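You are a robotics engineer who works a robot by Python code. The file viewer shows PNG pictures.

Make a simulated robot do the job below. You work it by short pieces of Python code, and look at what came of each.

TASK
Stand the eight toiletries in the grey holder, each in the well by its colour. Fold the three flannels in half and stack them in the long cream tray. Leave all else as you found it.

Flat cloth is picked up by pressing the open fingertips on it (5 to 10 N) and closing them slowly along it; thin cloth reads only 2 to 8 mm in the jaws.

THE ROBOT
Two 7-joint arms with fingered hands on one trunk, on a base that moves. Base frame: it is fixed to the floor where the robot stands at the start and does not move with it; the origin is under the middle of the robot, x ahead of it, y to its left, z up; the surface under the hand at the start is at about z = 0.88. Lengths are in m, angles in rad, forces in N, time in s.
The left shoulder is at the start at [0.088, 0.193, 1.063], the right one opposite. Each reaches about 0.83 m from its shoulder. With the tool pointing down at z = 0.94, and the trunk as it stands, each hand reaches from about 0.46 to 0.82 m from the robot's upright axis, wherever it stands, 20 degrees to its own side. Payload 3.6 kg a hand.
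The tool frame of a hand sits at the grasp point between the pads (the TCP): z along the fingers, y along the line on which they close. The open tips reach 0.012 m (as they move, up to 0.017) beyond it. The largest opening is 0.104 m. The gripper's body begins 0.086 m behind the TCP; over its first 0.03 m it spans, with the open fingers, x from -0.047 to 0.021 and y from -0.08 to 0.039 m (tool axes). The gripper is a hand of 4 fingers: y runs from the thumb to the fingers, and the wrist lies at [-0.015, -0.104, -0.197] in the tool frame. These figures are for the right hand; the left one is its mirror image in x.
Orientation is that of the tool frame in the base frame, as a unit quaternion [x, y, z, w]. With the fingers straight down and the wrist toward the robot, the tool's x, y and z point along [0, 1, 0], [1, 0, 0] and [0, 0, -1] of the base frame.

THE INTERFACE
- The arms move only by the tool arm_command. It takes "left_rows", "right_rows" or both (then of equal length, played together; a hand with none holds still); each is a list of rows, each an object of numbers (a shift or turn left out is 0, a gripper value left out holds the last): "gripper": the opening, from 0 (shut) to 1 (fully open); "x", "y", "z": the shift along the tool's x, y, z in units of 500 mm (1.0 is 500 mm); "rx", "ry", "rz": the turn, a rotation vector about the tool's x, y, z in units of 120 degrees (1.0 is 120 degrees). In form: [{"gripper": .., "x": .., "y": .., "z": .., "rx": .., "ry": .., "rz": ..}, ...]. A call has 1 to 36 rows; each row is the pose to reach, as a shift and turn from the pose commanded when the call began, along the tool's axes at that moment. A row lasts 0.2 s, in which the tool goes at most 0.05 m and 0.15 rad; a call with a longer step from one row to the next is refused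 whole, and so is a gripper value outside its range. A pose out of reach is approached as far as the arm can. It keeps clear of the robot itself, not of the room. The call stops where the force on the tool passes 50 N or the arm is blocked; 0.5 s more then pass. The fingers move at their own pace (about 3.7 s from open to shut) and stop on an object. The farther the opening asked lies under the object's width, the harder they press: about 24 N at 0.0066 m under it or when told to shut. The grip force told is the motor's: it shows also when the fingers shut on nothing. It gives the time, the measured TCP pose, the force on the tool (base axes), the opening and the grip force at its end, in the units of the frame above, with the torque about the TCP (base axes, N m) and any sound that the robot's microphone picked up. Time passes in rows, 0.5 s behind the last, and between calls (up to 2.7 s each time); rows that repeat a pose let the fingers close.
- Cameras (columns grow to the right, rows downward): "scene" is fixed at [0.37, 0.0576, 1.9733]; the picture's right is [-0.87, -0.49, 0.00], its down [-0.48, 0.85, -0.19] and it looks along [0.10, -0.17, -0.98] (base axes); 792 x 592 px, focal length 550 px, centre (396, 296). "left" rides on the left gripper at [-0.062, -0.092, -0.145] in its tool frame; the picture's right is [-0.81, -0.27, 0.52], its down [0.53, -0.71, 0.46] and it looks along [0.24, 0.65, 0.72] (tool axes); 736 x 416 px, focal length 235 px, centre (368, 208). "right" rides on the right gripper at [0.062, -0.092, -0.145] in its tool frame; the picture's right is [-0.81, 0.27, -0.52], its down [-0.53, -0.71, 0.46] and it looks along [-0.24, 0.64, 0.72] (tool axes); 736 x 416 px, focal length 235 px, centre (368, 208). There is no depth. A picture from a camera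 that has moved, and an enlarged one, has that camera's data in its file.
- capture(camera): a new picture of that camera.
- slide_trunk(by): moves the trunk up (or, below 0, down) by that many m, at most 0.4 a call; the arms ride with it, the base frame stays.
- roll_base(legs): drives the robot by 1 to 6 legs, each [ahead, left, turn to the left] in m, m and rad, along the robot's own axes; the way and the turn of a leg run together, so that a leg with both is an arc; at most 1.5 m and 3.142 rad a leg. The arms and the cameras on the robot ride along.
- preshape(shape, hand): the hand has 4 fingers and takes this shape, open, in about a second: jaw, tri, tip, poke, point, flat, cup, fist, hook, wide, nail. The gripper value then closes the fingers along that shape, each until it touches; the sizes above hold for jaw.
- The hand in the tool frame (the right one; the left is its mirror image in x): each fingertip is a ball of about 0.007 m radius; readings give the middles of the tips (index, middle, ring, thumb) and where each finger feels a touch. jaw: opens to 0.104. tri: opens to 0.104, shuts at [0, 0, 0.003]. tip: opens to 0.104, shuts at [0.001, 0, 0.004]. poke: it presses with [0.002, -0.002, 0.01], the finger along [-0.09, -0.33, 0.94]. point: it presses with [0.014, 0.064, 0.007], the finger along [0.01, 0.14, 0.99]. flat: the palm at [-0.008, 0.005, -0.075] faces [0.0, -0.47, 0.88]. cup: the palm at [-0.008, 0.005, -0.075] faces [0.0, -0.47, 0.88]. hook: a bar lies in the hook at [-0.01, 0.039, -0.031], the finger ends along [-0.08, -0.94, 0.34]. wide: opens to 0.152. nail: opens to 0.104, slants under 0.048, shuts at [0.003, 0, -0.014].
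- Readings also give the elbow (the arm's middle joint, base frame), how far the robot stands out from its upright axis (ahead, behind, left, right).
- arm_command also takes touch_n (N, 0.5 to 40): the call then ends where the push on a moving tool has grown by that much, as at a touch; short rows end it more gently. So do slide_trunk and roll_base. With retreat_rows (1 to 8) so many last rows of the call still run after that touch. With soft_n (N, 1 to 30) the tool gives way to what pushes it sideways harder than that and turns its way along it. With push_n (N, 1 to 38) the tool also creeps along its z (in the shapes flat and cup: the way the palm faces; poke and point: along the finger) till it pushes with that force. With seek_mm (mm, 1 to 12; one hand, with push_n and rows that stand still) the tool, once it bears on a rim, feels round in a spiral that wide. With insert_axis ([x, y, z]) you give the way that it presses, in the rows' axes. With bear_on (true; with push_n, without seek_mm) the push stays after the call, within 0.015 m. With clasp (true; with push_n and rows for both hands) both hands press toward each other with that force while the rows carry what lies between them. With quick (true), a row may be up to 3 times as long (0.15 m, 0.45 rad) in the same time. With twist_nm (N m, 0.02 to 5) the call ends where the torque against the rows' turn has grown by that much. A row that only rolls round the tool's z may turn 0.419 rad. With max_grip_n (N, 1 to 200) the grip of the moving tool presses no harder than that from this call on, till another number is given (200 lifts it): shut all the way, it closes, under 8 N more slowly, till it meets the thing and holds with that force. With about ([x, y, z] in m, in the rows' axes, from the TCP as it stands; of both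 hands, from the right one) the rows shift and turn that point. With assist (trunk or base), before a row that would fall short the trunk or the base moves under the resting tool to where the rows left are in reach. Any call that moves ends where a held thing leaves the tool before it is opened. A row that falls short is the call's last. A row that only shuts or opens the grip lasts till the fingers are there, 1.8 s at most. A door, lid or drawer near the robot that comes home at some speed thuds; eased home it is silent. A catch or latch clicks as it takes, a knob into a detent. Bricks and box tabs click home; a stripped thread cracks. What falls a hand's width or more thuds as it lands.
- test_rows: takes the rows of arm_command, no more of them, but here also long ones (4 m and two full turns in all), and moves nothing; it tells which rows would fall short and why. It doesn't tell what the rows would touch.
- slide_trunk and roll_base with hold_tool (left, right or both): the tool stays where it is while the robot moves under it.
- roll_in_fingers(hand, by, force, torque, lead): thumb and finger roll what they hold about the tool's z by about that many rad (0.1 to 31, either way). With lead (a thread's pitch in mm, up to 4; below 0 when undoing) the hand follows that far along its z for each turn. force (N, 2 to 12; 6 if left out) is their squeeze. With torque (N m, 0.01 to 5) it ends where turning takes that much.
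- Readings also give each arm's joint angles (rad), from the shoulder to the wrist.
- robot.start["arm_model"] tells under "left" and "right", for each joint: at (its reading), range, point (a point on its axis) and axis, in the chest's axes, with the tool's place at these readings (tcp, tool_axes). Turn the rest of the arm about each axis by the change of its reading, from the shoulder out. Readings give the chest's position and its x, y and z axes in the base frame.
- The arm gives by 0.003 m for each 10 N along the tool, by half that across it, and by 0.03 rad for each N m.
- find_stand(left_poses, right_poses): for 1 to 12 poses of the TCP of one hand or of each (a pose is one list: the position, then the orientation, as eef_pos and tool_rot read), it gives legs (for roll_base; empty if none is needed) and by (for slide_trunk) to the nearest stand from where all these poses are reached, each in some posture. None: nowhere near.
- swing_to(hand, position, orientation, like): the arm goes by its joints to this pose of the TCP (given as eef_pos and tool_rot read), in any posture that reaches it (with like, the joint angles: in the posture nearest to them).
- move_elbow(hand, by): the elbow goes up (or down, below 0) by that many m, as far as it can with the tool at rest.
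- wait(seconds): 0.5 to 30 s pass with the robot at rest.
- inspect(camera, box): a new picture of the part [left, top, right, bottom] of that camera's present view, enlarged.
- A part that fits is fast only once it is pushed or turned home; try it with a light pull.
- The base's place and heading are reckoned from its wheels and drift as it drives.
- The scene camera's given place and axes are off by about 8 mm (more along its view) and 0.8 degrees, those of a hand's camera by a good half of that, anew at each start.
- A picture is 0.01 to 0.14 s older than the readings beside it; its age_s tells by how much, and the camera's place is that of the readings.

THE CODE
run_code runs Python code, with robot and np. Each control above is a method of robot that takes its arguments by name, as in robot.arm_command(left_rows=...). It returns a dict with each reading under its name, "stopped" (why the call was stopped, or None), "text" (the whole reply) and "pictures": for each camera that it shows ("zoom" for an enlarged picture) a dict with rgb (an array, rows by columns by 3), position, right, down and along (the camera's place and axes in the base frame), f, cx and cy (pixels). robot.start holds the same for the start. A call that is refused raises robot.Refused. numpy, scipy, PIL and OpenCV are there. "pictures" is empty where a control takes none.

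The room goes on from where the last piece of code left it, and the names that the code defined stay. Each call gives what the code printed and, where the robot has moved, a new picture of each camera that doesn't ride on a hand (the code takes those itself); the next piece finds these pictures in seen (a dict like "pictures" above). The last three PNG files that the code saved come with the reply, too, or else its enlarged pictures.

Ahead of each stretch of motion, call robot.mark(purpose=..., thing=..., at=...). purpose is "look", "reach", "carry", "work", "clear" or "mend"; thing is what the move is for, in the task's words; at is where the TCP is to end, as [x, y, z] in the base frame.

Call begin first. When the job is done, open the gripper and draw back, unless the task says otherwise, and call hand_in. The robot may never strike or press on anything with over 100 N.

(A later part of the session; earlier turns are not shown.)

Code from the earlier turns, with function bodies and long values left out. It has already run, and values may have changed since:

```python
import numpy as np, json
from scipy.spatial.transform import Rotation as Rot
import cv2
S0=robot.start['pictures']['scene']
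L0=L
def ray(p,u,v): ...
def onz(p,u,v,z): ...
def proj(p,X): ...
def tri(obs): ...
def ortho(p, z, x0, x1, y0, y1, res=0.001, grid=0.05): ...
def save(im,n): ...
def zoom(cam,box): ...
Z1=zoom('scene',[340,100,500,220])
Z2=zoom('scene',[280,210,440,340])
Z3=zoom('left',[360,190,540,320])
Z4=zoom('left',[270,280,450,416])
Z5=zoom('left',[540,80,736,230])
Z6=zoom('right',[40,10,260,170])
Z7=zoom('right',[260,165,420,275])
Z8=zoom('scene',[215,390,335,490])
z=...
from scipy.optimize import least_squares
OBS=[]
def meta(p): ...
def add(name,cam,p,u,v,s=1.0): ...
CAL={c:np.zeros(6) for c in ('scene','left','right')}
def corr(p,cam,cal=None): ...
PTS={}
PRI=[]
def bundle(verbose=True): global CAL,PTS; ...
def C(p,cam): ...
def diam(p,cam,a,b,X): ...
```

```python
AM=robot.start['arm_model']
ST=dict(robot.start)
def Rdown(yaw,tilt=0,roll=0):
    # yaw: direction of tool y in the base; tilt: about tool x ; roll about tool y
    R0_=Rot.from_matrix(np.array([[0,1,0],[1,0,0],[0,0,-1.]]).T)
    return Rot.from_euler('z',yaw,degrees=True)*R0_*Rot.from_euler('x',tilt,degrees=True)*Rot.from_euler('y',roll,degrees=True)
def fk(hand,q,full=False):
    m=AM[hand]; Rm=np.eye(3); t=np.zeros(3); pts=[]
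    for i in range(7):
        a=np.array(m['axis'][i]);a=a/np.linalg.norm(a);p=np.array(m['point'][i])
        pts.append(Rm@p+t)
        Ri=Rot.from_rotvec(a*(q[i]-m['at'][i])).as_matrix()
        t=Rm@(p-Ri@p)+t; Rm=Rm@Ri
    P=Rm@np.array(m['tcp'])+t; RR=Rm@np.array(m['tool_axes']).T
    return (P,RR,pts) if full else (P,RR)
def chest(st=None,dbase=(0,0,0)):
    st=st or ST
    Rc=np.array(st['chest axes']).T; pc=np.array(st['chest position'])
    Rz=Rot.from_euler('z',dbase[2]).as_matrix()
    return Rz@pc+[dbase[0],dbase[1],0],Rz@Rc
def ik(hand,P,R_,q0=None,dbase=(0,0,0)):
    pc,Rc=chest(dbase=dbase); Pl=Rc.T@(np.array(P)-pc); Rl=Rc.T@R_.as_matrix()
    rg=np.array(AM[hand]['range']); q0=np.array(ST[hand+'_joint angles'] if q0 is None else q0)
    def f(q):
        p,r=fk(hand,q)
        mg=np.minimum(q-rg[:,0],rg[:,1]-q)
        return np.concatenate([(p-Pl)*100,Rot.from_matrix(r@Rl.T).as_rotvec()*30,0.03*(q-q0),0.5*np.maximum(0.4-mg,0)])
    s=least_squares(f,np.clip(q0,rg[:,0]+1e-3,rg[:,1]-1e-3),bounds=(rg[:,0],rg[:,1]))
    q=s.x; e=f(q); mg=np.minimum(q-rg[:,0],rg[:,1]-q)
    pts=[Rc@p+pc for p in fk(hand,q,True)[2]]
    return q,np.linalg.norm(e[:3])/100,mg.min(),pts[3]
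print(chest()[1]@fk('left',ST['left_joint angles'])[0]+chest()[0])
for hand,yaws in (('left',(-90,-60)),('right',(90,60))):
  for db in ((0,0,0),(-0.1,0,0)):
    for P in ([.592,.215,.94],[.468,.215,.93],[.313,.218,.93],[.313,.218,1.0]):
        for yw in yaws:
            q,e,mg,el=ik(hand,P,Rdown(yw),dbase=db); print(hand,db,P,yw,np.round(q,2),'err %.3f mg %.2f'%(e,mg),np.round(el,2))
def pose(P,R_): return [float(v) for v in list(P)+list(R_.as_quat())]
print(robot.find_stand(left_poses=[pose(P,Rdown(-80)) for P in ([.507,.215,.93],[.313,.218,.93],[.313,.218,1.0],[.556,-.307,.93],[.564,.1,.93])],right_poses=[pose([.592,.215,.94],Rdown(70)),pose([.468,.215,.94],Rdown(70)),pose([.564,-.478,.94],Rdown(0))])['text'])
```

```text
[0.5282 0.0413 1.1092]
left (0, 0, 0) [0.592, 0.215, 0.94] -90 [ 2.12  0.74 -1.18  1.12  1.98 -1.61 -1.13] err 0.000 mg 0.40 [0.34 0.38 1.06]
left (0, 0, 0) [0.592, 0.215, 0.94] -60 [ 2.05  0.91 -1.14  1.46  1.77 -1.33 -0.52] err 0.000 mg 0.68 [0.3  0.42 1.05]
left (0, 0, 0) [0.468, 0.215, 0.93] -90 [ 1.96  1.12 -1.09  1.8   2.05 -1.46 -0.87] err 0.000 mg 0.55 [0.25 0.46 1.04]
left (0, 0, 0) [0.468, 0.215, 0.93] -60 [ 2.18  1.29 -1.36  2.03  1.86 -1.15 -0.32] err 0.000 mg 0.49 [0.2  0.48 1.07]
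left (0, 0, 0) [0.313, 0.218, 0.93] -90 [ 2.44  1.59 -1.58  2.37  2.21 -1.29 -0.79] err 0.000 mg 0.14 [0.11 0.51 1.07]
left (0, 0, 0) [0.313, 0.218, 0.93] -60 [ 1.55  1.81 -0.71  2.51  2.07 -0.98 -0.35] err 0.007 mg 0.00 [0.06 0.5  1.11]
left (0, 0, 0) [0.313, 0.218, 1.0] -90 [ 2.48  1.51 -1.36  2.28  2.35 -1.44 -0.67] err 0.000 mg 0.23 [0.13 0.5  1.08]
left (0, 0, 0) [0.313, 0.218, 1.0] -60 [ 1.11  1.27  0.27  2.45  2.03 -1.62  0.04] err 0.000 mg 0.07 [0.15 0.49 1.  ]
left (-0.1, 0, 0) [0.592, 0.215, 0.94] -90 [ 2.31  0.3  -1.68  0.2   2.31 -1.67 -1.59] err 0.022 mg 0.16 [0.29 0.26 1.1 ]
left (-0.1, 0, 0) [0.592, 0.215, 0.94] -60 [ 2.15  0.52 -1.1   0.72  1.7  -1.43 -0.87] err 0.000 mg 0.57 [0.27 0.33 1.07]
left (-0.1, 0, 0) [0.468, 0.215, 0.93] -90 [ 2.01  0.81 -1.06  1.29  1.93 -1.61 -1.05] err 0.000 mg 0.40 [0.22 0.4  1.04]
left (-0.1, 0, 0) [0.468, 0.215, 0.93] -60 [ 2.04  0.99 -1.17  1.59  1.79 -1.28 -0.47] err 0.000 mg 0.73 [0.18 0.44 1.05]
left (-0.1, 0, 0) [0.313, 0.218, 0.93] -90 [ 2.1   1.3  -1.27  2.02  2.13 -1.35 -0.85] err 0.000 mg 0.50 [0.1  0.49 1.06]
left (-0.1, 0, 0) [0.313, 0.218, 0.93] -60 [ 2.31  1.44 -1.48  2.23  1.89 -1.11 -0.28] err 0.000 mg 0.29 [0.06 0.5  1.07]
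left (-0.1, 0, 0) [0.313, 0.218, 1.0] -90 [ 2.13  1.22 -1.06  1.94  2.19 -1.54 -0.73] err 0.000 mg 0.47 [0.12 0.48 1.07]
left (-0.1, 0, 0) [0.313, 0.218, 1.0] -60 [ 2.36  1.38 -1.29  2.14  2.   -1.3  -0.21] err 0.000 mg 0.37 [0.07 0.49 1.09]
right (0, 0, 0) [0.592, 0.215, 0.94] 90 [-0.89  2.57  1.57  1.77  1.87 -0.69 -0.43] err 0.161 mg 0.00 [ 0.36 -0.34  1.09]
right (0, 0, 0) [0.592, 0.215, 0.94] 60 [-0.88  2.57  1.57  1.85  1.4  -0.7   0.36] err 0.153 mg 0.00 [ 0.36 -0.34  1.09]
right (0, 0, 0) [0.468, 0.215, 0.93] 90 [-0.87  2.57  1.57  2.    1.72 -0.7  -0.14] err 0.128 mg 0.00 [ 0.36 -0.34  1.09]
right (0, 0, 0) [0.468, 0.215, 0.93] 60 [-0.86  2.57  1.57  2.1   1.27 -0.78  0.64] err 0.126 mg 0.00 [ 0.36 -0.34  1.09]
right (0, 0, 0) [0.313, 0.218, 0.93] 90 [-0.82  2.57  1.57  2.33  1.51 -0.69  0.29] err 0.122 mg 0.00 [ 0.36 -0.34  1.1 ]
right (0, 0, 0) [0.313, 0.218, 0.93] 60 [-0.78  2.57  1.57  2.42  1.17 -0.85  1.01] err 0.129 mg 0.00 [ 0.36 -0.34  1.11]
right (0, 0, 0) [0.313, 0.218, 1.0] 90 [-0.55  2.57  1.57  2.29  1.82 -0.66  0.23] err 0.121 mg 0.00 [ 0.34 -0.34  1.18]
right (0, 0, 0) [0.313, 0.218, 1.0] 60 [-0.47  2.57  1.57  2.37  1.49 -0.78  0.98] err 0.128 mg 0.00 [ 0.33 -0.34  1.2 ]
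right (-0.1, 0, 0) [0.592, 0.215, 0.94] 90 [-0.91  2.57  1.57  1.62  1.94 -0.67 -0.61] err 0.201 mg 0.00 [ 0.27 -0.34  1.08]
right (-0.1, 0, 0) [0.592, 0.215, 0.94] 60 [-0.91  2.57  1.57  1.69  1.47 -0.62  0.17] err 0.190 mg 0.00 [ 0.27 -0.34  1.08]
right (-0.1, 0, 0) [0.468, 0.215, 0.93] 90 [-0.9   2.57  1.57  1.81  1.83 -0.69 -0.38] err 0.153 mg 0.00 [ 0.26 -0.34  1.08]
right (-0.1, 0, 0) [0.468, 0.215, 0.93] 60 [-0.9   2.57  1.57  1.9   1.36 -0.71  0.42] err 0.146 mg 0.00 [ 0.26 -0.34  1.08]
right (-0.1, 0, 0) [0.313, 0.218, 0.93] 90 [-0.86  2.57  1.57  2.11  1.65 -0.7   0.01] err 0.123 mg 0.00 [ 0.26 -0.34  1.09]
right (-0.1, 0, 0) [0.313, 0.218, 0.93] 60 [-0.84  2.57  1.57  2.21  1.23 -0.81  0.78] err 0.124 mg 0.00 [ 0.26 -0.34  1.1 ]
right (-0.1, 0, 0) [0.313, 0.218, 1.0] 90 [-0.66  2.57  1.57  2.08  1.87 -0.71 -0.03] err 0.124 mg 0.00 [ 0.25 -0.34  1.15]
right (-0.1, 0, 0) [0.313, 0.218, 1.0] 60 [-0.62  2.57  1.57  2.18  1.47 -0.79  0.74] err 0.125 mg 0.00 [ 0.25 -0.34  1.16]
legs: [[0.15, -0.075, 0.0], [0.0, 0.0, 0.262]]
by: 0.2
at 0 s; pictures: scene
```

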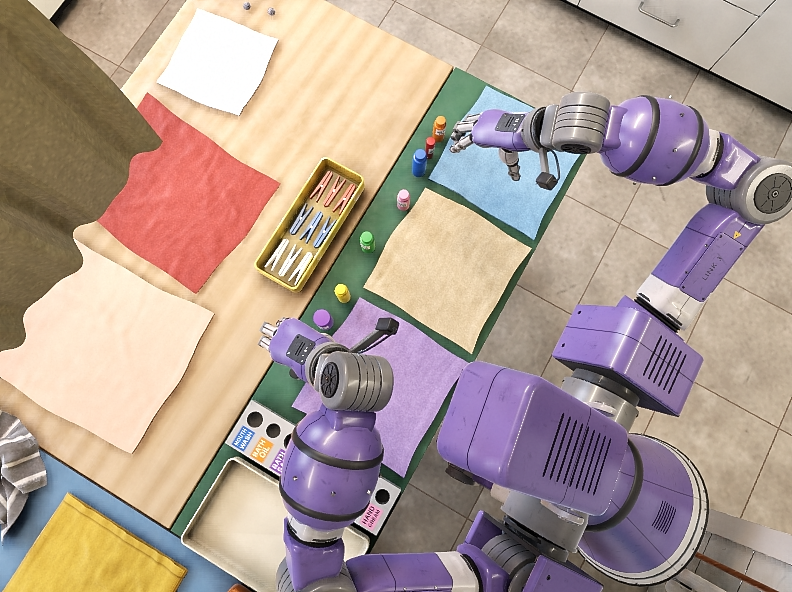

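```python
rng=np.random.default_rng(0)
def ik2(hand,P,R_,q0,dbase=(0,0,0),w=0.003):
    pc,Rc=chest(dbase=dbase); Pl=Rc.T@(np.array(P)-pc); Rl=Rc.T@R_.as_matrix()
    rg=np.array(AM[hand]['range'])
    def f(q):
        p,r=fk(hand,q)
        mg=np.minimum(q-rg[:,0],rg[:,1]-q)
        return np.concatenate([(p-Pl)*100,Rot.from_matrix(r@Rl.T).as_rotvec()*30,w*(q-q0),0.5*np.maximum(0.6-mg,0)])
    s=least_squares(f,np.clip(q0,rg[:,0]+1e-3,rg[:,1]-1e-3),bounds=(rg[:,0],rg[:,1]),max_nfev=60)
    q=s.x; e=f(q); mg=np.minimum(q-rg[:,0],rg[:,1]-q)
    pts=[Rc@p+pc for p in fk(hand,q,True)[2]]
    return q,np.linalg.norm(e[:3])/100+np.linalg.norm(e[3:6])/300,mg.min(),pts[3]
def multi(hand,P,R_,n=8,dbase=(0,0,0)):
    rg=np.array(AM[hand]['range']); out=[]
    for i in range(n):
        out.append(ik2(hand,P,R_,rng.uniform(rg[:,0],rg[:,1]),dbase))
    out.sort(key=lambda o:(round(o[1],3),-o[2])); return out
for P,yw in (([.592,.215,.94],70),([.468,.215,.94],70),([.564,-.478,.94],0),([.564,-.39,.94],0)):
    for o in multi('right',P,Rdown(yw))[:4]: print(P,yw,np.round(o[0],2),'err %.3f mg %.2f'%(o[1],o[2]),np.round(o[3],2))
for P,yw in (([.556,-.307,.93],-70),([.576,-.19,.94],-70),([.564,-.39,.94],-70),([.564,-.478,.94],-70),([.564,.1,.93],-70)):
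    q,e,mg,el=ik('left',P,Rdown(yw)); print('left',P,yw,np.round(q,2),'err %.3f mg %.2f'%(e,mg),np.round(el,2))
```

```text
[0.592, 0.215, 0.94] 70 [ 2.47 -0.19 -1.88  0.8  -0.89  0.9   2.78] err 0.000 mg 0.21 [ 0.38 -0.11  1.14]
[0.592, 0.215, 0.94] 70 [ 2.51 -0.21 -1.99  0.8  -0.76  0.87  2.73] err 0.000 mg 0.19 [ 0.38 -0.1   1.15]
[0.592, 0.215, 0.94] 70 [ 2.32 -0.03 -1.56  1.19 -1.57  0.94 -3.  ] err 0.041 mg 0.00 [ 0.4  -0.15  1.11]
[0.592, 0.215, 0.94] 70 [ 2.32 -0.03 -1.56  1.19 -1.57  0.94 -3.  ] err 0.041 mg 0.00 [ 0.4  -0.15  1.11]
[0.468, 0.215, 0.94] 70 [ 2.37  0.03 -1.56  1.52  1.57 -0.98  0.33] err 0.000 mg 0.43 [ 0.39 -0.17  1.12]
[0.468, 0.215, 0.94] 70 [ 2.37  0.03 -1.56  1.52  1.57 -0.98  0.33] err 0.000 mg 0.43 [ 0.39 -0.17  1.12]
[0.468, 0.215, 0.94] 70 [-0.84  2.57  1.57  2.06  1.43 -0.73  0.39] err 0.148 mg 0.00 [ 0.36 -0.34  1.1 ]
[0.468, 0.215, 0.94] 70 [-0.84  2.57  1.57  2.06 -1.71  0.73 -2.75] err 0.148 mg 0.00 [ 0.36 -0.34  1.1 ]
[0.564, -0.478, 0.94] 0 [-0.14  1.83  0.78  1.48  1.69 -0.96  0.1 ] err 0.000 mg 0.74 [ 0.17 -0.49  1.12]
[0.564, -0.478, 0.94] 0 [-0.55  1.77  1.31  1.48  1.57 -1.08  0.11] err 0.000 mg 0.60 [ 0.17 -0.49  1.09]
[0.564, -0.478, 0.94] 0 [ 2.44 -0.03  1.65  1.47  1.95  1.45  1.66] err 0.000 mg 0.37 [ 0.39 -0.21  1.14]
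[0.564, -0.478, 0.94] 0 [ 2.43 -0.03  1.64  1.47  1.95  1.46  1.66] err 0.000 mg 0.37 [ 0.39 -0.21  1.14]
[0.564, -0.39, 0.94] 0 [ 1.87  1.29 -0.96  1.73  1.29 -1.3   0.4 ] err 0.000 mg 0.71 [ 0.2  -0.49  1.05]
[0.564, -0.39, 0.94] 0 [-0.55  1.82  1.31  1.73  1.43 -1.1   0.44] err 0.000 mg 0.60 [ 0.19 -0.49  1.1 ]
[0.564, -0.39, 0.94] 0 [ 2.44 -0.31  1.65  1.73  1.96  1.44  1.68] err 0.000 mg 0.09 [ 0.38 -0.13  1.14]
[0.564, -0.39, 0.94] 0 [ 0.2   2.57 -0.19  1.73 -0.35  0.29  2.88] err 0.000 mg 0.00 [ 0.22 -0.37  1.29]
left [0.556, -0.307, 0.93] -70 [ 2.31 -0.4  -1.57  0.66  1.8  -0.98 -0.19] err 0.009 mg 0.00 [0.36 0.04 1.1 ]
left [0.576, -0.19, 0.94] -70 [ 2.27 -0.04 -1.45  1.05  1.68 -1.08 -0.15] err 0.000 mg 0.37 [0.4  0.15 1.1 ]
left [0.564, -0.39, 0.94] -70 [ 2.31 -0.4  -1.57  0.77  1.7  -0.85 -0.04] err 0.063 mg 0.00 [0.36 0.04 1.1 ]
left [0.564, -0.478, 0.94] -70 [ 2.28 -0.4  -1.57  0.87  1.57 -0.72  0.11] err 0.123 mg 0.00 [0.36 0.04 1.09]
left [0.564, 0.1, 0.93] -70 [ 2.03  0.75 -1.16  1.61  1.72 -1.29 -0.39] err 0.000 mg 0.72 [0.33 0.38 1.04]
at 0 s; pictures: none, as the robot has not moved
```

```python
qL=np.array([2.1,0.7,-1.2,1.5,1.7,-1.3,-0.3]); qR=np.array([2.1,0.5,-1.3,1.5,1.6,-1.1,0.3])
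tasks=[('left',[.576,-.19,.94],-50,qL),('left',[.556,-.307,.93],-50,qL),('left',[.313,.218,.93],-85,qL),('left',[.35,.218,.93],-80,qL),('left',[.507,.215,.93],-75,qL),
       ('right',[.592,.215,.95],70,qR),('right',[.551,.215,.95],70,qR),('right',[.468,.215,.93],70,qR),('right',[.313,.218,.93],85,qR),('right',[.564,-.478,.94],0,qR)]
for db in ((0,0,0),(0,-0.05,0),(0,0.05,0),(0,0.1,0),(0,0.15,0),(0,0,.15),(0,0,.3),(0,-0.1,.3),(0,-0.1,.5),(0,-0.1,0)):
    print(db,[('%.2f'%o[2] if o[1]<0.002 else 'X%.3f'%o[1]) for o in [ik2(h,P,Rdown(y),q,db,0.03) for h,P,y,q in tasks]])
```

```text
(0, 0, 0) ['0.39', 'X0.006', '0.11', '0.21', '0.65', '0.22', '0.33', '0.43', '0.41', '0.83']
(0, -0.05, 0) ['0.55', '0.18', '0.22', '0.30', '0.60', 'X0.006', '0.13', '0.27', '0.26', '0.81']
(0, 0.05, 0) ['0.21', 'X0.044', '0.04', '0.14', '0.69', '0.41', '0.50', '0.59', '0.41', '0.83']
(0, 0.1, 0) ['X0.003', 'X0.085', '0.00', '0.10', '0.68', '0.57', '0.63', '0.71', '0.28', '0.80']
(0, 0.15, 0) ['X0.040', 'X0.126', '0.00', '0.09', '0.68', '0.69', '0.77', '0.61', '0.16', '0.60']
(0, 0, 0.15) ['0.14', 'X0.051', '0.19', '0.29', '0.61', '0.51', '0.57', '0.63', '0.45', '0.84']
(0, 0, 0.3) ['X0.020', 'X0.099', '0.29', '0.39', '0.60', '0.75', '0.75', '0.68', '0.33', '0.72']
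(0, -0.1, 0.3) ['0.24', 'X0.022', '0.49', '0.58', '0.59', '0.39', '0.47', '0.53', '0.45', '0.64']
(0, -0.1, 0.5) ['X0.017', 'X0.085', '0.59', '0.60', '0.59', '0.73', '0.73', '0.76', '0.52', '0.46']
(0, -0.1, 0) ['0.68', '0.36', '0.34', '0.43', '0.59', 'X0.036', 'X0.016', '0.08', '0.10', '0.76']
at 0 s; pictures: none, as the robot has not moved
```

```python
def upd(r):
    global ST
    for k,v in r.items():
        if k not in('pictures','text'): ST[k]=v
    return r
def cur(h): return np.array(ST[h+'_eef_pos']),Rot.from_quat(ST[h+'_tool_rot'])
def show(r,h):
    for hh in ([h] if isinstance(h,str) else h):
        print('t',r.get('time'),'stop',r.get('stopped'),hh,'pos',r[hh+'_eef_pos'],'rot',r[hh+'_tool_rot'],'F',r[hh+'_contact_force'],'w',r[hh+'_width'],'gf',r[hh+'_grasp_force'])
GR={'left':1.0,'right':1.0}
def dense(P0,R0_,wps,blend=0.04):
    Ps=[np.array(P0)]+[np.array(w[0],float) for w in wps]; Rs=[R0_]+[w[1] for w in wps]
    V=[np.concatenate([p,(r*R0_.inv()).as_rotvec()]) for p,r in zip(Ps,Rs)]
    out=[V[0]]
    for i in range(1,len(V)-1):
        a,b,c=V[i-1],V[i],V[i+1]; la=max(np.linalg.norm((b-a)[:3]),1e-6); lc=max(np.linalg.norm((c-b)[:3]),1e-6)
        A=b+(a-b)*min(0.5,blend/la); Cc=b+(c-b)*min(0.5,blend/lc)
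        for t in np.linspace(0,1,12): out.append((1-t)**2*A+2*t*(1-t)*b+t*t*Cc)
    out.append(V[-1]); return np.array(out)
def plan(h,wps,v=0.04,w=0.12,blend=0.04,n=None,start=None,ease=0.25):
    P0,R0_=start or cur(h); D=dense(P0,R0_,wps,blend); d=np.diff(D,axis=0)
    c=np.maximum(np.linalg.norm(d[:,:3],axis=1)/v,np.linalg.norm(d[:,3:],axis=1)/w)+1e-9; s=np.r_[0,np.cumsum(c)]
    if n is None: n=max(2,int(np.ceil(s[-1]/(1-ease))))
    tt=np.linspace(0,1,401); vel=np.minimum(1,np.minimum(tt,1-tt)/max(ease,1e-6)+1e-3); ss=np.cumsum(vel); ss=(ss-ss[0])/(ss[-1]-ss[0])
    sq=np.interp(np.arange(1,n+1)/n,tt,ss)*s[-1]
    Q=np.array([np.interp(sq,s,D[:,k]) for k in range(6)]).T
    return [(q[:3],Rot.from_rotvec(q[3:])*R0_) for q in Q]
def torows(h,poses,g=None,gspan=(0,0.6),start=None):
    P0,R0_=start or cur(h); rows=[]; n=len(poses)
    for i,(p,r) in enumerate(poses):
        d=R0_.inv().apply(p-P0)/0.5; rv=(R0_.inv()*r).as_rotvec()/np.radians(120)
        row=dict(x=float(d[0]),y=float(d[1]),z=float(d[2]),rx=float(rv[0]),ry=float(rv[1]),rz=float(rv[2]))
        if g is not None and i/n>=gspan[0]: row['gripper']=float(g)
        rows.append(row)
    return rows
def go(h,wps,g=None,gspan=(0,1),hold=0,kw={},**k):
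    ps=plan(h,wps,**k); ps+=[ps[-1]]*hold
    r=upd(robot.arm_command(**{h+'_rows':torows(h,ps,g,gspan)},**kw)); show(r,h); return r
def test(h,wps,**k):
    print(robot.test_rows(**{h+'_rows':torows(h,plan(h,wps,**k))})['text'])
def mark(p,t,at): robot.mark(purpose=p,thing=t,at=[float(round(v,4)) for v in at])
def cap(c): return robot.capture(camera=c)['pictures'][c]
def zoomat(cam,X,half,p=None):
    p=p or cap(cam); u,v=proj(C(p,cam),X); H,W=p['rgb'].shape[:2]; hw=half*W/H
    u=min(max(u,hw),W-hw); v=min(max(v,half),H-half)
    return zoom(cam,[int(round(u-hw)),int(round(v-half)),int(round(u+hw)),int(round(v+half))])
RL=Rdown(-80)
tgt=[0.564,0.100,0.995]
test('left',[(tgt,RL)])
mark('reach','black toiletry',[0.564,0.100,0.93])
r=upd(robot.preshape(shape='tri',hand='left')); print(r['left_fingertips'])
r=go('left',[(tgt,RL)],g=0.5); print(r['text'])
L1=cap('left'); S1=cap('scene'); save(cv2.resize(L1['rgb'],None,fx=2,fy=2,interpolation=cv2.INTER_CUBIC),'l.png')
Z9=zoom('scene',[250,410,410,540]); save(Z9['rgb'],'z9.png')
```

```text
every row is in reach
left fingertips at the last pose, as now bent (base frame): [[0.568, 0.042, 0.992], [0.585, 0.044, 0.991], [0.602, 0.046, 0.995], [0.554, 0.158, 0.993]]
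[[-0.0074, 0.0582, 0.0031], [0.0093, 0.0593, 0.0039], [0.0256, -0.0074, -0.0515], [-0.0003, -0.0587, 0.0018]]
t 4.4 stop None left pos [0.5643, 0.0993, 0.9954] rot [0.996, 0.089, 0.0, 0.002] F [-0.2, 0.1, 0.5] w 0.052 gf 0.0
time: 4.4
left_eef_pos: [0.5643, 0.0993, 0.9954]
left_tool_rot: [0.996, 0.089, 0.0, 0.002]
left_contact_force: [-0.2, 0.1, 0.5]
left_wrist_torque: [0.03, -0.02, 0.02]
left_width: 0.052
left_grasp_force: 0.0
left_shape: tri
left_fingertips: [[-0.0087, 0.0333, 0.0036], [0.009, 0.0331, 0.0042], [0.0248, -0.007, -0.0549], [-0.0003, -0.0338, 0.0025]]
left_joint angles: [2.194, 0.674, -1.168, 1.44, 1.897, -1.442, -0.579]
left_elbow: [0.348, 0.366, 1.078]
right_eef_pos: [0.4348, -0.3867, 1.0653]
right_tool_rot: [0.708, 0.706, 0.0, 0.0]
right_contact_force: [0.0, -0.1, 0.0]
right_wrist_torque: [0.02, -0.01, 0.0]
right_width: 0.1037
right_grasp_force: 0.0
right_shape: jaw
right_fingertips: [[0.0065, 0.0584, 0.0035], [-0.0104, 0.059, 0.004], [-0.0274, 0.0587, 0.0], [-0.0006, -0.0584, 0.0029]]
right_joint angles: [1.042, 2.007, -0.054, 1.984, 1.876, -1.159, 0.386]
right_elbow: [0.059, -0.476, 1.193]
left joints allow a turn about the tool's z of: [1.047, -3.665]
trunk travel left (down, up): [-0.292, 0.244]
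robot x, y, heading: [0.0002, 0.0003, -0.002]
stands out: [0.62, 0.29, 0.44, 0.55]
chest position: [0.0717, -0.0, 1.0736]
chest axes: [[0.8222, 0.0, -0.5692], [0.0, 1.0, 0.0], [0.5692, 0.0, 0.8222]]
at 4 s; pictures: scene, l.png, z9.png
```

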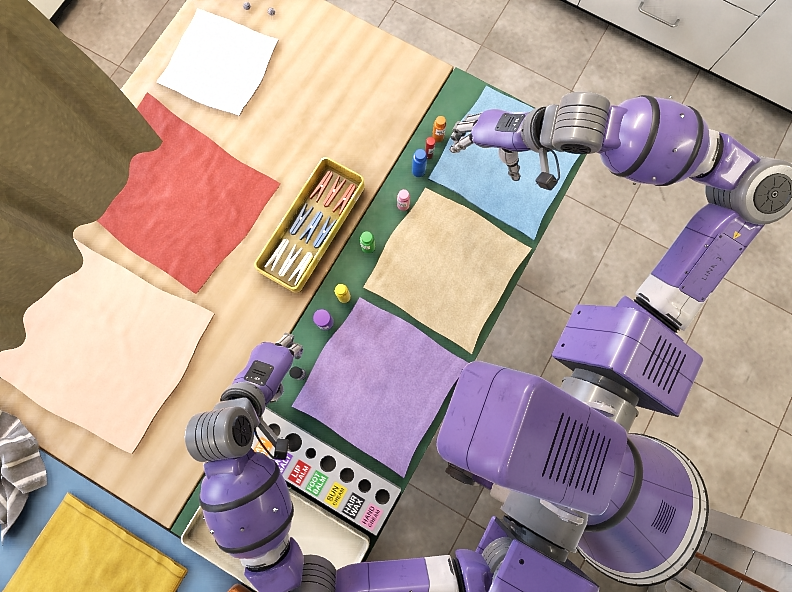

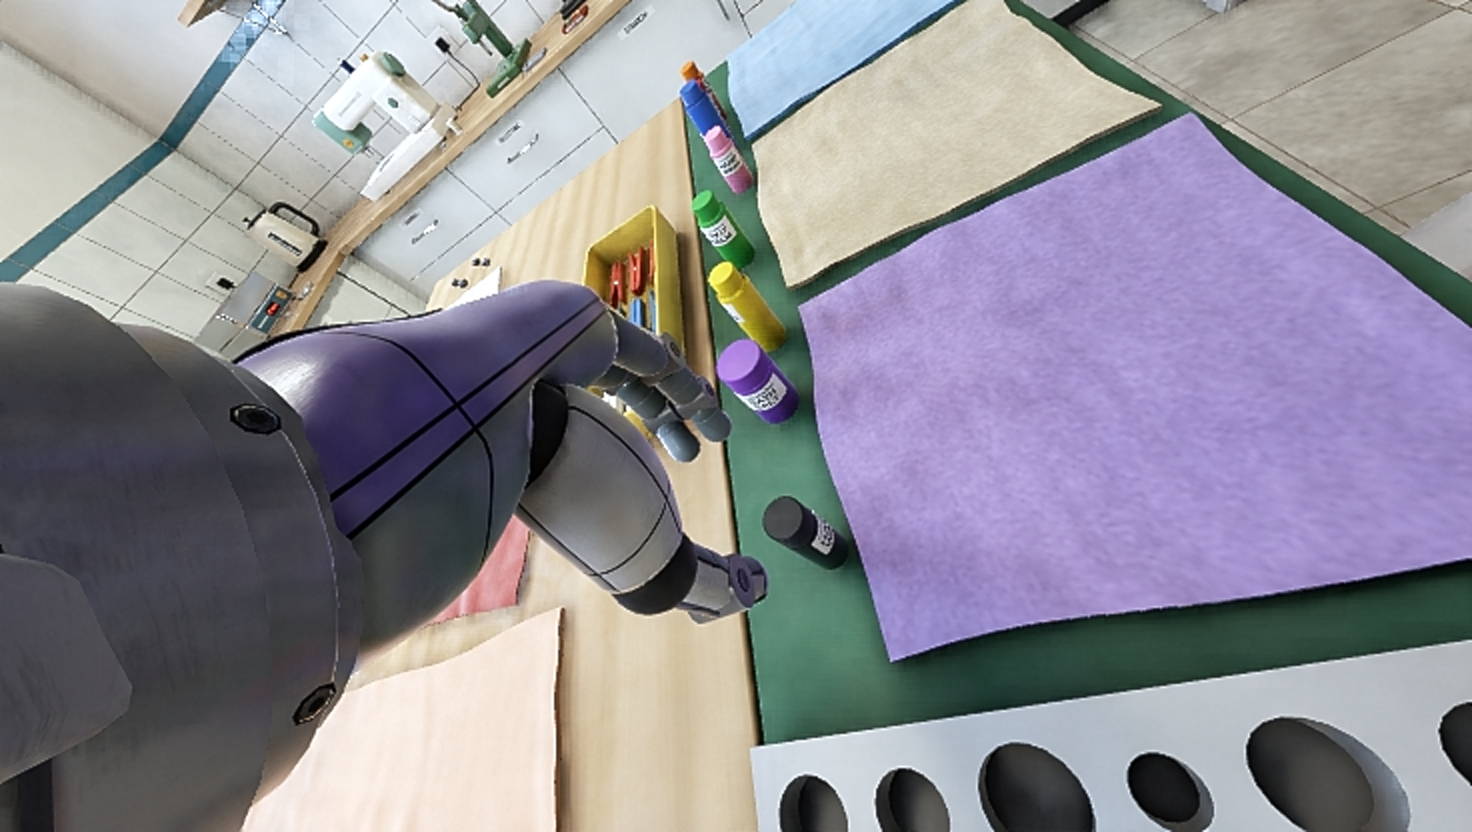

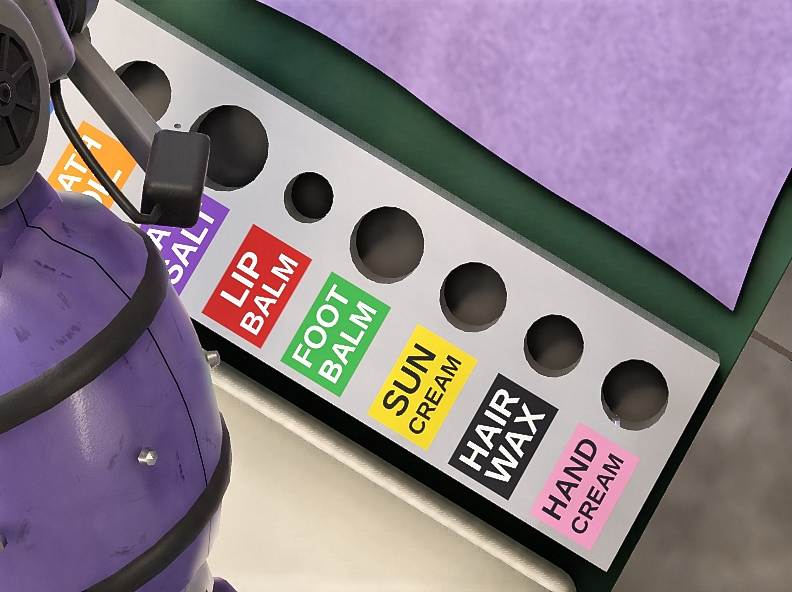

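```python
Za=zoom('left',[310,85,500,215]);Zb=zoom('left',[330,225,530,345]);Zc=zoom('left',[360,310,736,416])
save(Za['rgb'],'za.png');save(Zb['rgb'],'zb.png')
Zd=zoom('scene',[270,330,370,430]); save(Zd['rgb'],'zd.png')
```

```text
at 4 s; pictures: za.png, zb.png, zd.png
```

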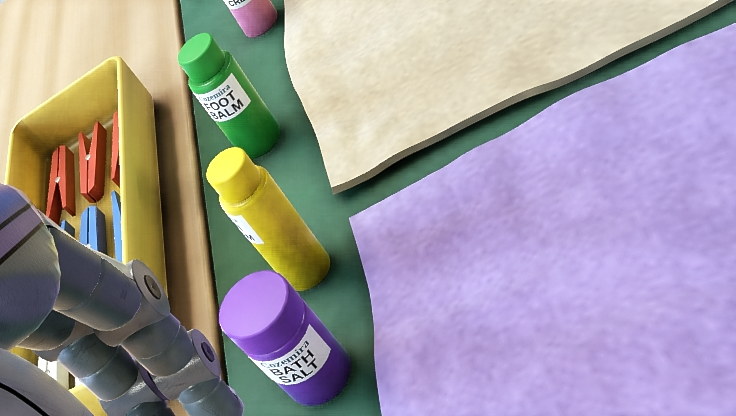

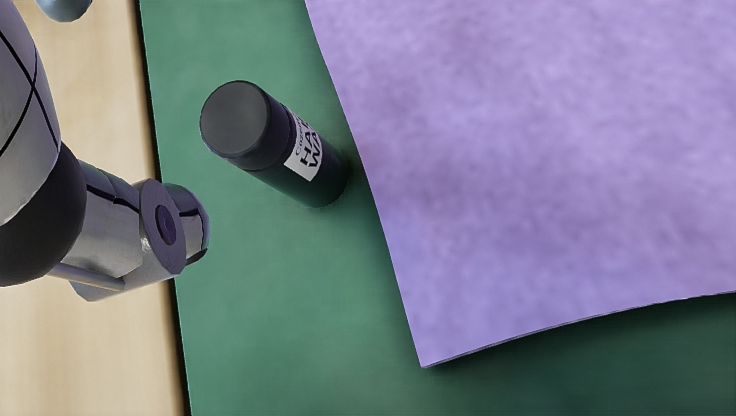

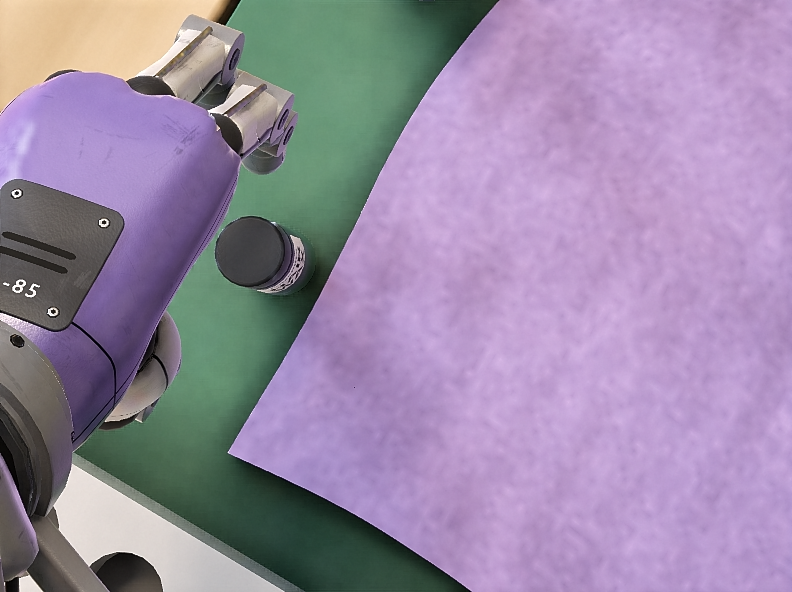

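```python
Zc=zoom('left',[360,300,570,416]);Ze=zoom('left',[500,10,660,100]);Zf=zoom('scene',[420,300,520,390])
save(Zc['rgb'],'zc.png');save(Ze['rgb'],'ze.png');save(Zf['rgb'],'zf.png')
```

```text
at 4 s; pictures: zc.png, ze.png, zf.png
```

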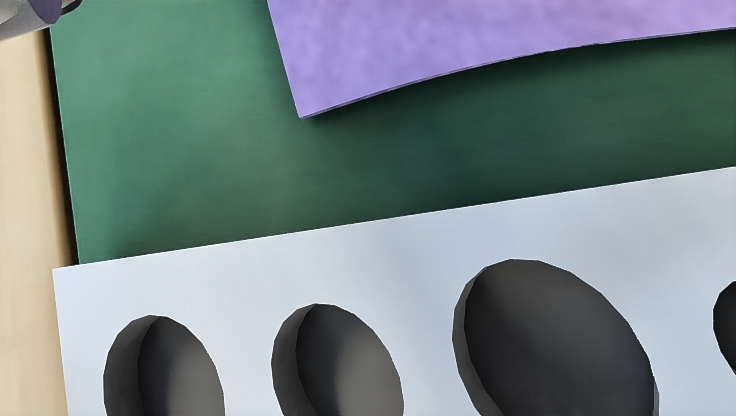

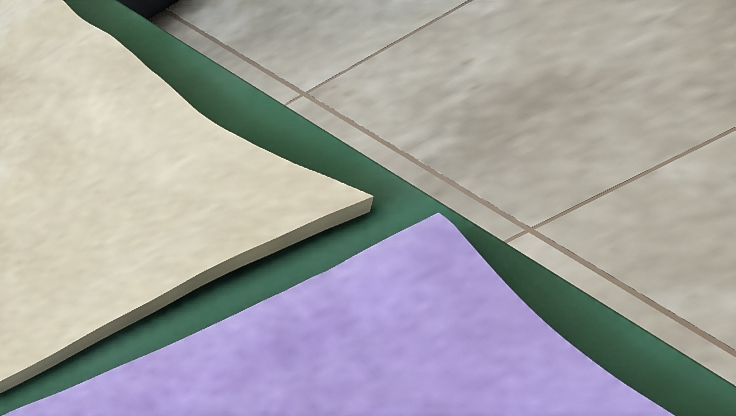

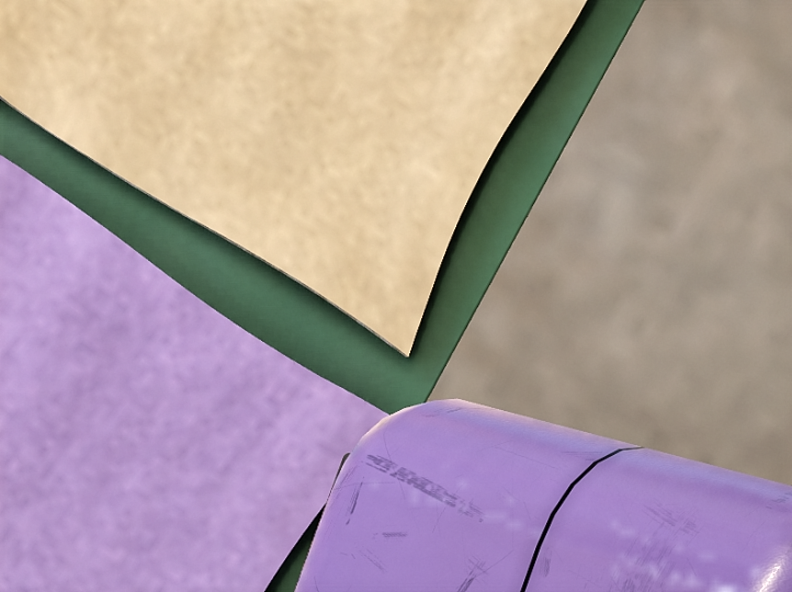

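```python
add('c_black','left',Z3,158,308);add('c_black','left',Zb,233,118);add('c_black','scene',Zd,249,251)
add('c_purple','left',Za,254,304);add('c_yellow','left',Za,226,166);add('c_green','left',Za,194,48)
add('t_beigeFL','left',Za,332,188);add('t_purpleFR','left',Za,349,217)
add('u_purpleFL','left',Zb,421,367);add('u_purpleFL','scene',Zd,228,453)
add('u_beigeNL','left',Ze,374,196);add('u_beigeNL','scene',Zf,409,357)
add('h_FR','scene',Z8,257,60);add('h_FR','left',Zc,52,268)
add('h_blue','scene',Z8,277.5,175)
add('h_purple','left',Z4,318.5,246);add('h_purple','scene',Z9,228,147.5)
add('h_red','left',Z4,336,342);add('h_red','scene',Z9,309,197)
for n,uv in dict(green=(387,245),yellow=(473.5,297),black=(553.5,345.5),pink=(634.5,394.5)).items(): add('h_'+n,'scene',Z9,*uv)
add('h_r1','scene',Z9,259,224);add('h_r1','left',Z4,296,320)
add('h_r4','scene',Z9,202,311);add('h_r4','left',Z4,232,348)
add('h_r2','scene',Z9,312,256);add('h_r2','left',Z4,307,393)
bundle()
zh=PTS['h_orange'][2]
def wells_overlay(p,cam,x0,x1,y0,y1,res=0.0003):
    im=ortho(C(p,cam),zh,x0,x1,y0,y1,res=res,grid=0)
    for n,d in WD.items():
        X=PTS['h_'+n]; cv2.circle(im,(int((y1-X[1])/res*16),int((x1-X[0])/res*16)),int(d/2/res*16),(255,0,0),1,cv2.LINE_AA,4)
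    return np.ascontiguousarray(np.rot90(im,-1))
WD=dict(blue=.0304,orange=.0276,purple=.034,red=.0202,green=.0308,yellow=.028,black=.0248,pink=.028)
save(np.vstack([wells_overlay(L1,'left',0.28,0.63,0.17,0.25),wells_overlay(Z9,'scene',0.28,0.63,0.17,0.25)]),'w.png')
```

```text
rms 0.5582813871691374
scene [-0.0005  0.0008  0.0147 -0.0017  0.0038  0.0108]
left [ 0.0028  0.0011 -0.0066 -0.0018  0.0156 -0.0009]
right [ 0.0004 -0.0042  0.0004  0.0013 -0.0036  0.0003]
  out h_r1 scene [-2.2142 -0.5197]
c_black [0.5589 0.094  0.9465] [0.0006 0.0004 0.0042]
c_blue [ 0.5576 -0.3852  0.9646] [0.002  0.003  0.0042]
c_green [ 0.569  -0.192   0.9535] [0.0011 0.0017 0.004 ]
c_pink [ 0.5497 -0.3043  0.9449] [0.0015 0.0024 0.0042]
c_purple [ 0.5674 -0.0167  0.9426] [0.0006 0.0008 0.004 ]
c_red [ 0.5557 -0.4267  0.9481] [0.0021 0.0033 0.0044]
c_yellow [ 0.5606 -0.0788  0.9607] [0.0008 0.0011 0.0039]
h_FL [0.6115 0.2679 0.9145] [0.0012 0.0015 0.0048]
h_FR [0.6098 0.1785 0.9145] [0.001  0.0009 0.0048]
h_b2 [0.5722 0.2251 0.9146] [0.001  0.0012 0.0048]
h_b3 [0.5729 0.2647 0.9145] [0.0011 0.0015 0.0048]
h_b4 [0.6006 0.2646 0.9145] [0.0011 0.0015 0.0048]
h_black [0.3499 0.2102 0.9145] [0.0018 0.0015 0.0048]
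h_blue [0.5856 0.2057 0.9145] [0.001  0.0011 0.0048]
h_green [0.4274 0.2088 0.9145] [0.0013 0.0013 0.0048]
h_o1 [0.5593 0.226  0.9145] [0.001  0.0012 0.0048]
h_o2 [0.5322 0.2258 0.9146] [0.001  0.0013 0.0048]
h_o3 [0.5327 0.2656 0.9145] [0.0011 0.0015 0.0048]
h_o4 [0.56   0.2654 0.9145] [0.0011 0.0015 0.0048]
h_orange [0.5452 0.2064 0.9145] [0.0009 0.0011 0.0048]
h_pink [0.3127 0.211  0.9145] [0.002  0.0016 0.0048]
h_purple [0.5025 0.2069 0.9145] [0.001  0.0011 0.0048]
h_r1 [0.4776 0.2268 0.9145] [0.0013 0.0014 0.0048]
h_r2 [0.4512 0.2272 0.9146] [0.0012 0.0014 0.0048]
h_r4 [0.479  0.2664 0.9146] [0.0012 0.0016 0.0048]
h_red [0.4642 0.2077 0.9145] [0.0011 0.0012 0.0048]
h_yellow [0.387  0.2095 0.9145] [0.0016 0.0014 0.0048]
peg_b1 [ 0.7165 -0.1757  0.8974] [0.0017 0.002  0.0051]
peg_b2 [ 0.6884 -0.1705  0.8973] [0.0013 0.0018 0.0045]
peg_b3 [ 0.6604 -0.174   0.8984] [0.0015 0.0019 0.0051]
peg_r3 [ 0.6594 -0.2541  0.897 ] [0.0016 0.0024 0.005 ]
t_beigeFL [ 0.5356 -0.1124  0.894 ] [0.0009 0.0013 0.0042]
t_beigeFR [ 0.5276 -0.3578  0.8902] [0.0019 0.0028 0.0046]
t_blueFL [ 0.531  -0.3772  0.8915] [0.0019 0.003  0.0044]
t_purpleFR [ 0.5325 -0.0925  0.8905] [0.0009 0.0012 0.0042]
u_beigeNL [ 0.286  -0.0989  0.8893] [0.0023 0.0015 0.0042]
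u_purpleFL [0.5422 0.1549 0.8906] [0.0009 0.0007 0.0054]
at 4 s; pictures: w.png
```

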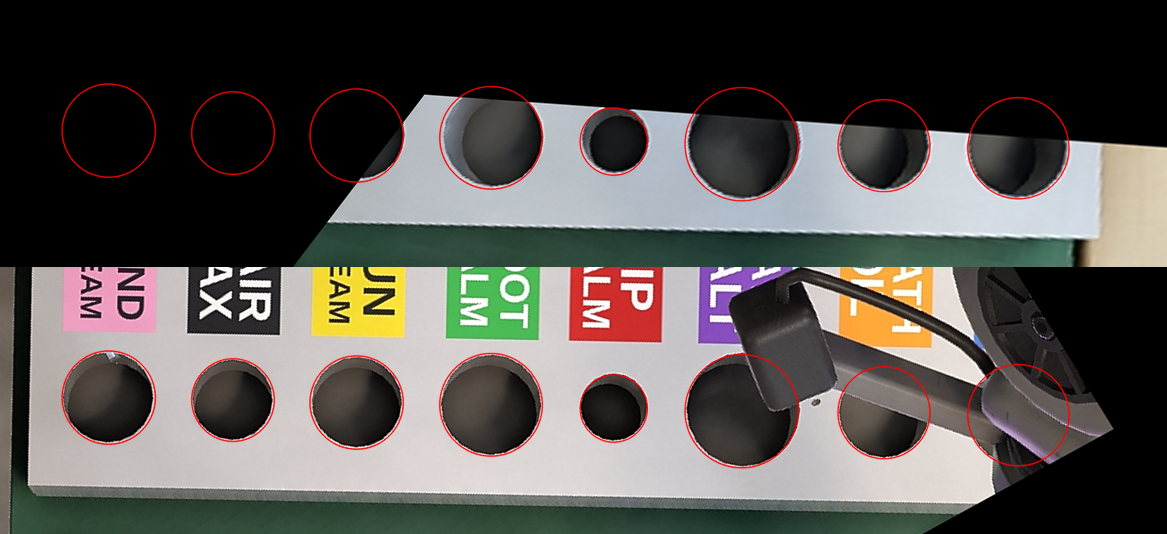

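```python
def tips(h,st=None):
    st=st or ST; P=np.array(st[h+'_eef_pos']);R_=Rot.from_quat(st[h+'_tool_rot'])
    return P+R_.apply(np.array(st[h+'_fingertips']))
def drawtips(p,cam,T,r=0.007,k=2):
    im=cv2.resize(p['rgb'],None,fx=k,fy=k,interpolation=cv2.INTER_CUBIC)
    for q,col in ((C(p,cam),(255,0,0)),(p,(0,255,0))):
        for X in T:
            o=np.array(q['position']);d=X-o;d/=np.linalg.norm(d);a=np.cross(d,[0,0,1.]);a/=np.linalg.norm(a);b=np.cross(d,a)
            pts=np.array([proj(q,X+r*(a*np.cos(t)+b*np.sin(t))) for t in np.linspace(0,2*np.pi,40)])*k
            cv2.polylines(im,[(pts*16).astype(np.int32)],True,col,1,cv2.LINE_AA,4)
    return im
Zg=zoom('left',[300,190,420,320]); save(drawtips(Zg,'left',tips('left')[[0,1,3]]),'a.png')
save(drawtips(Zd,'scene',tips('left')[[0,1,3]]),'b.png')
Zh=zoom('right',[300,160,450,370]); save(drawtips(Zh,'right',tips('right')),'c.png')
```

```text
at 4 s; pictures: a.png, b.png, c.png
```

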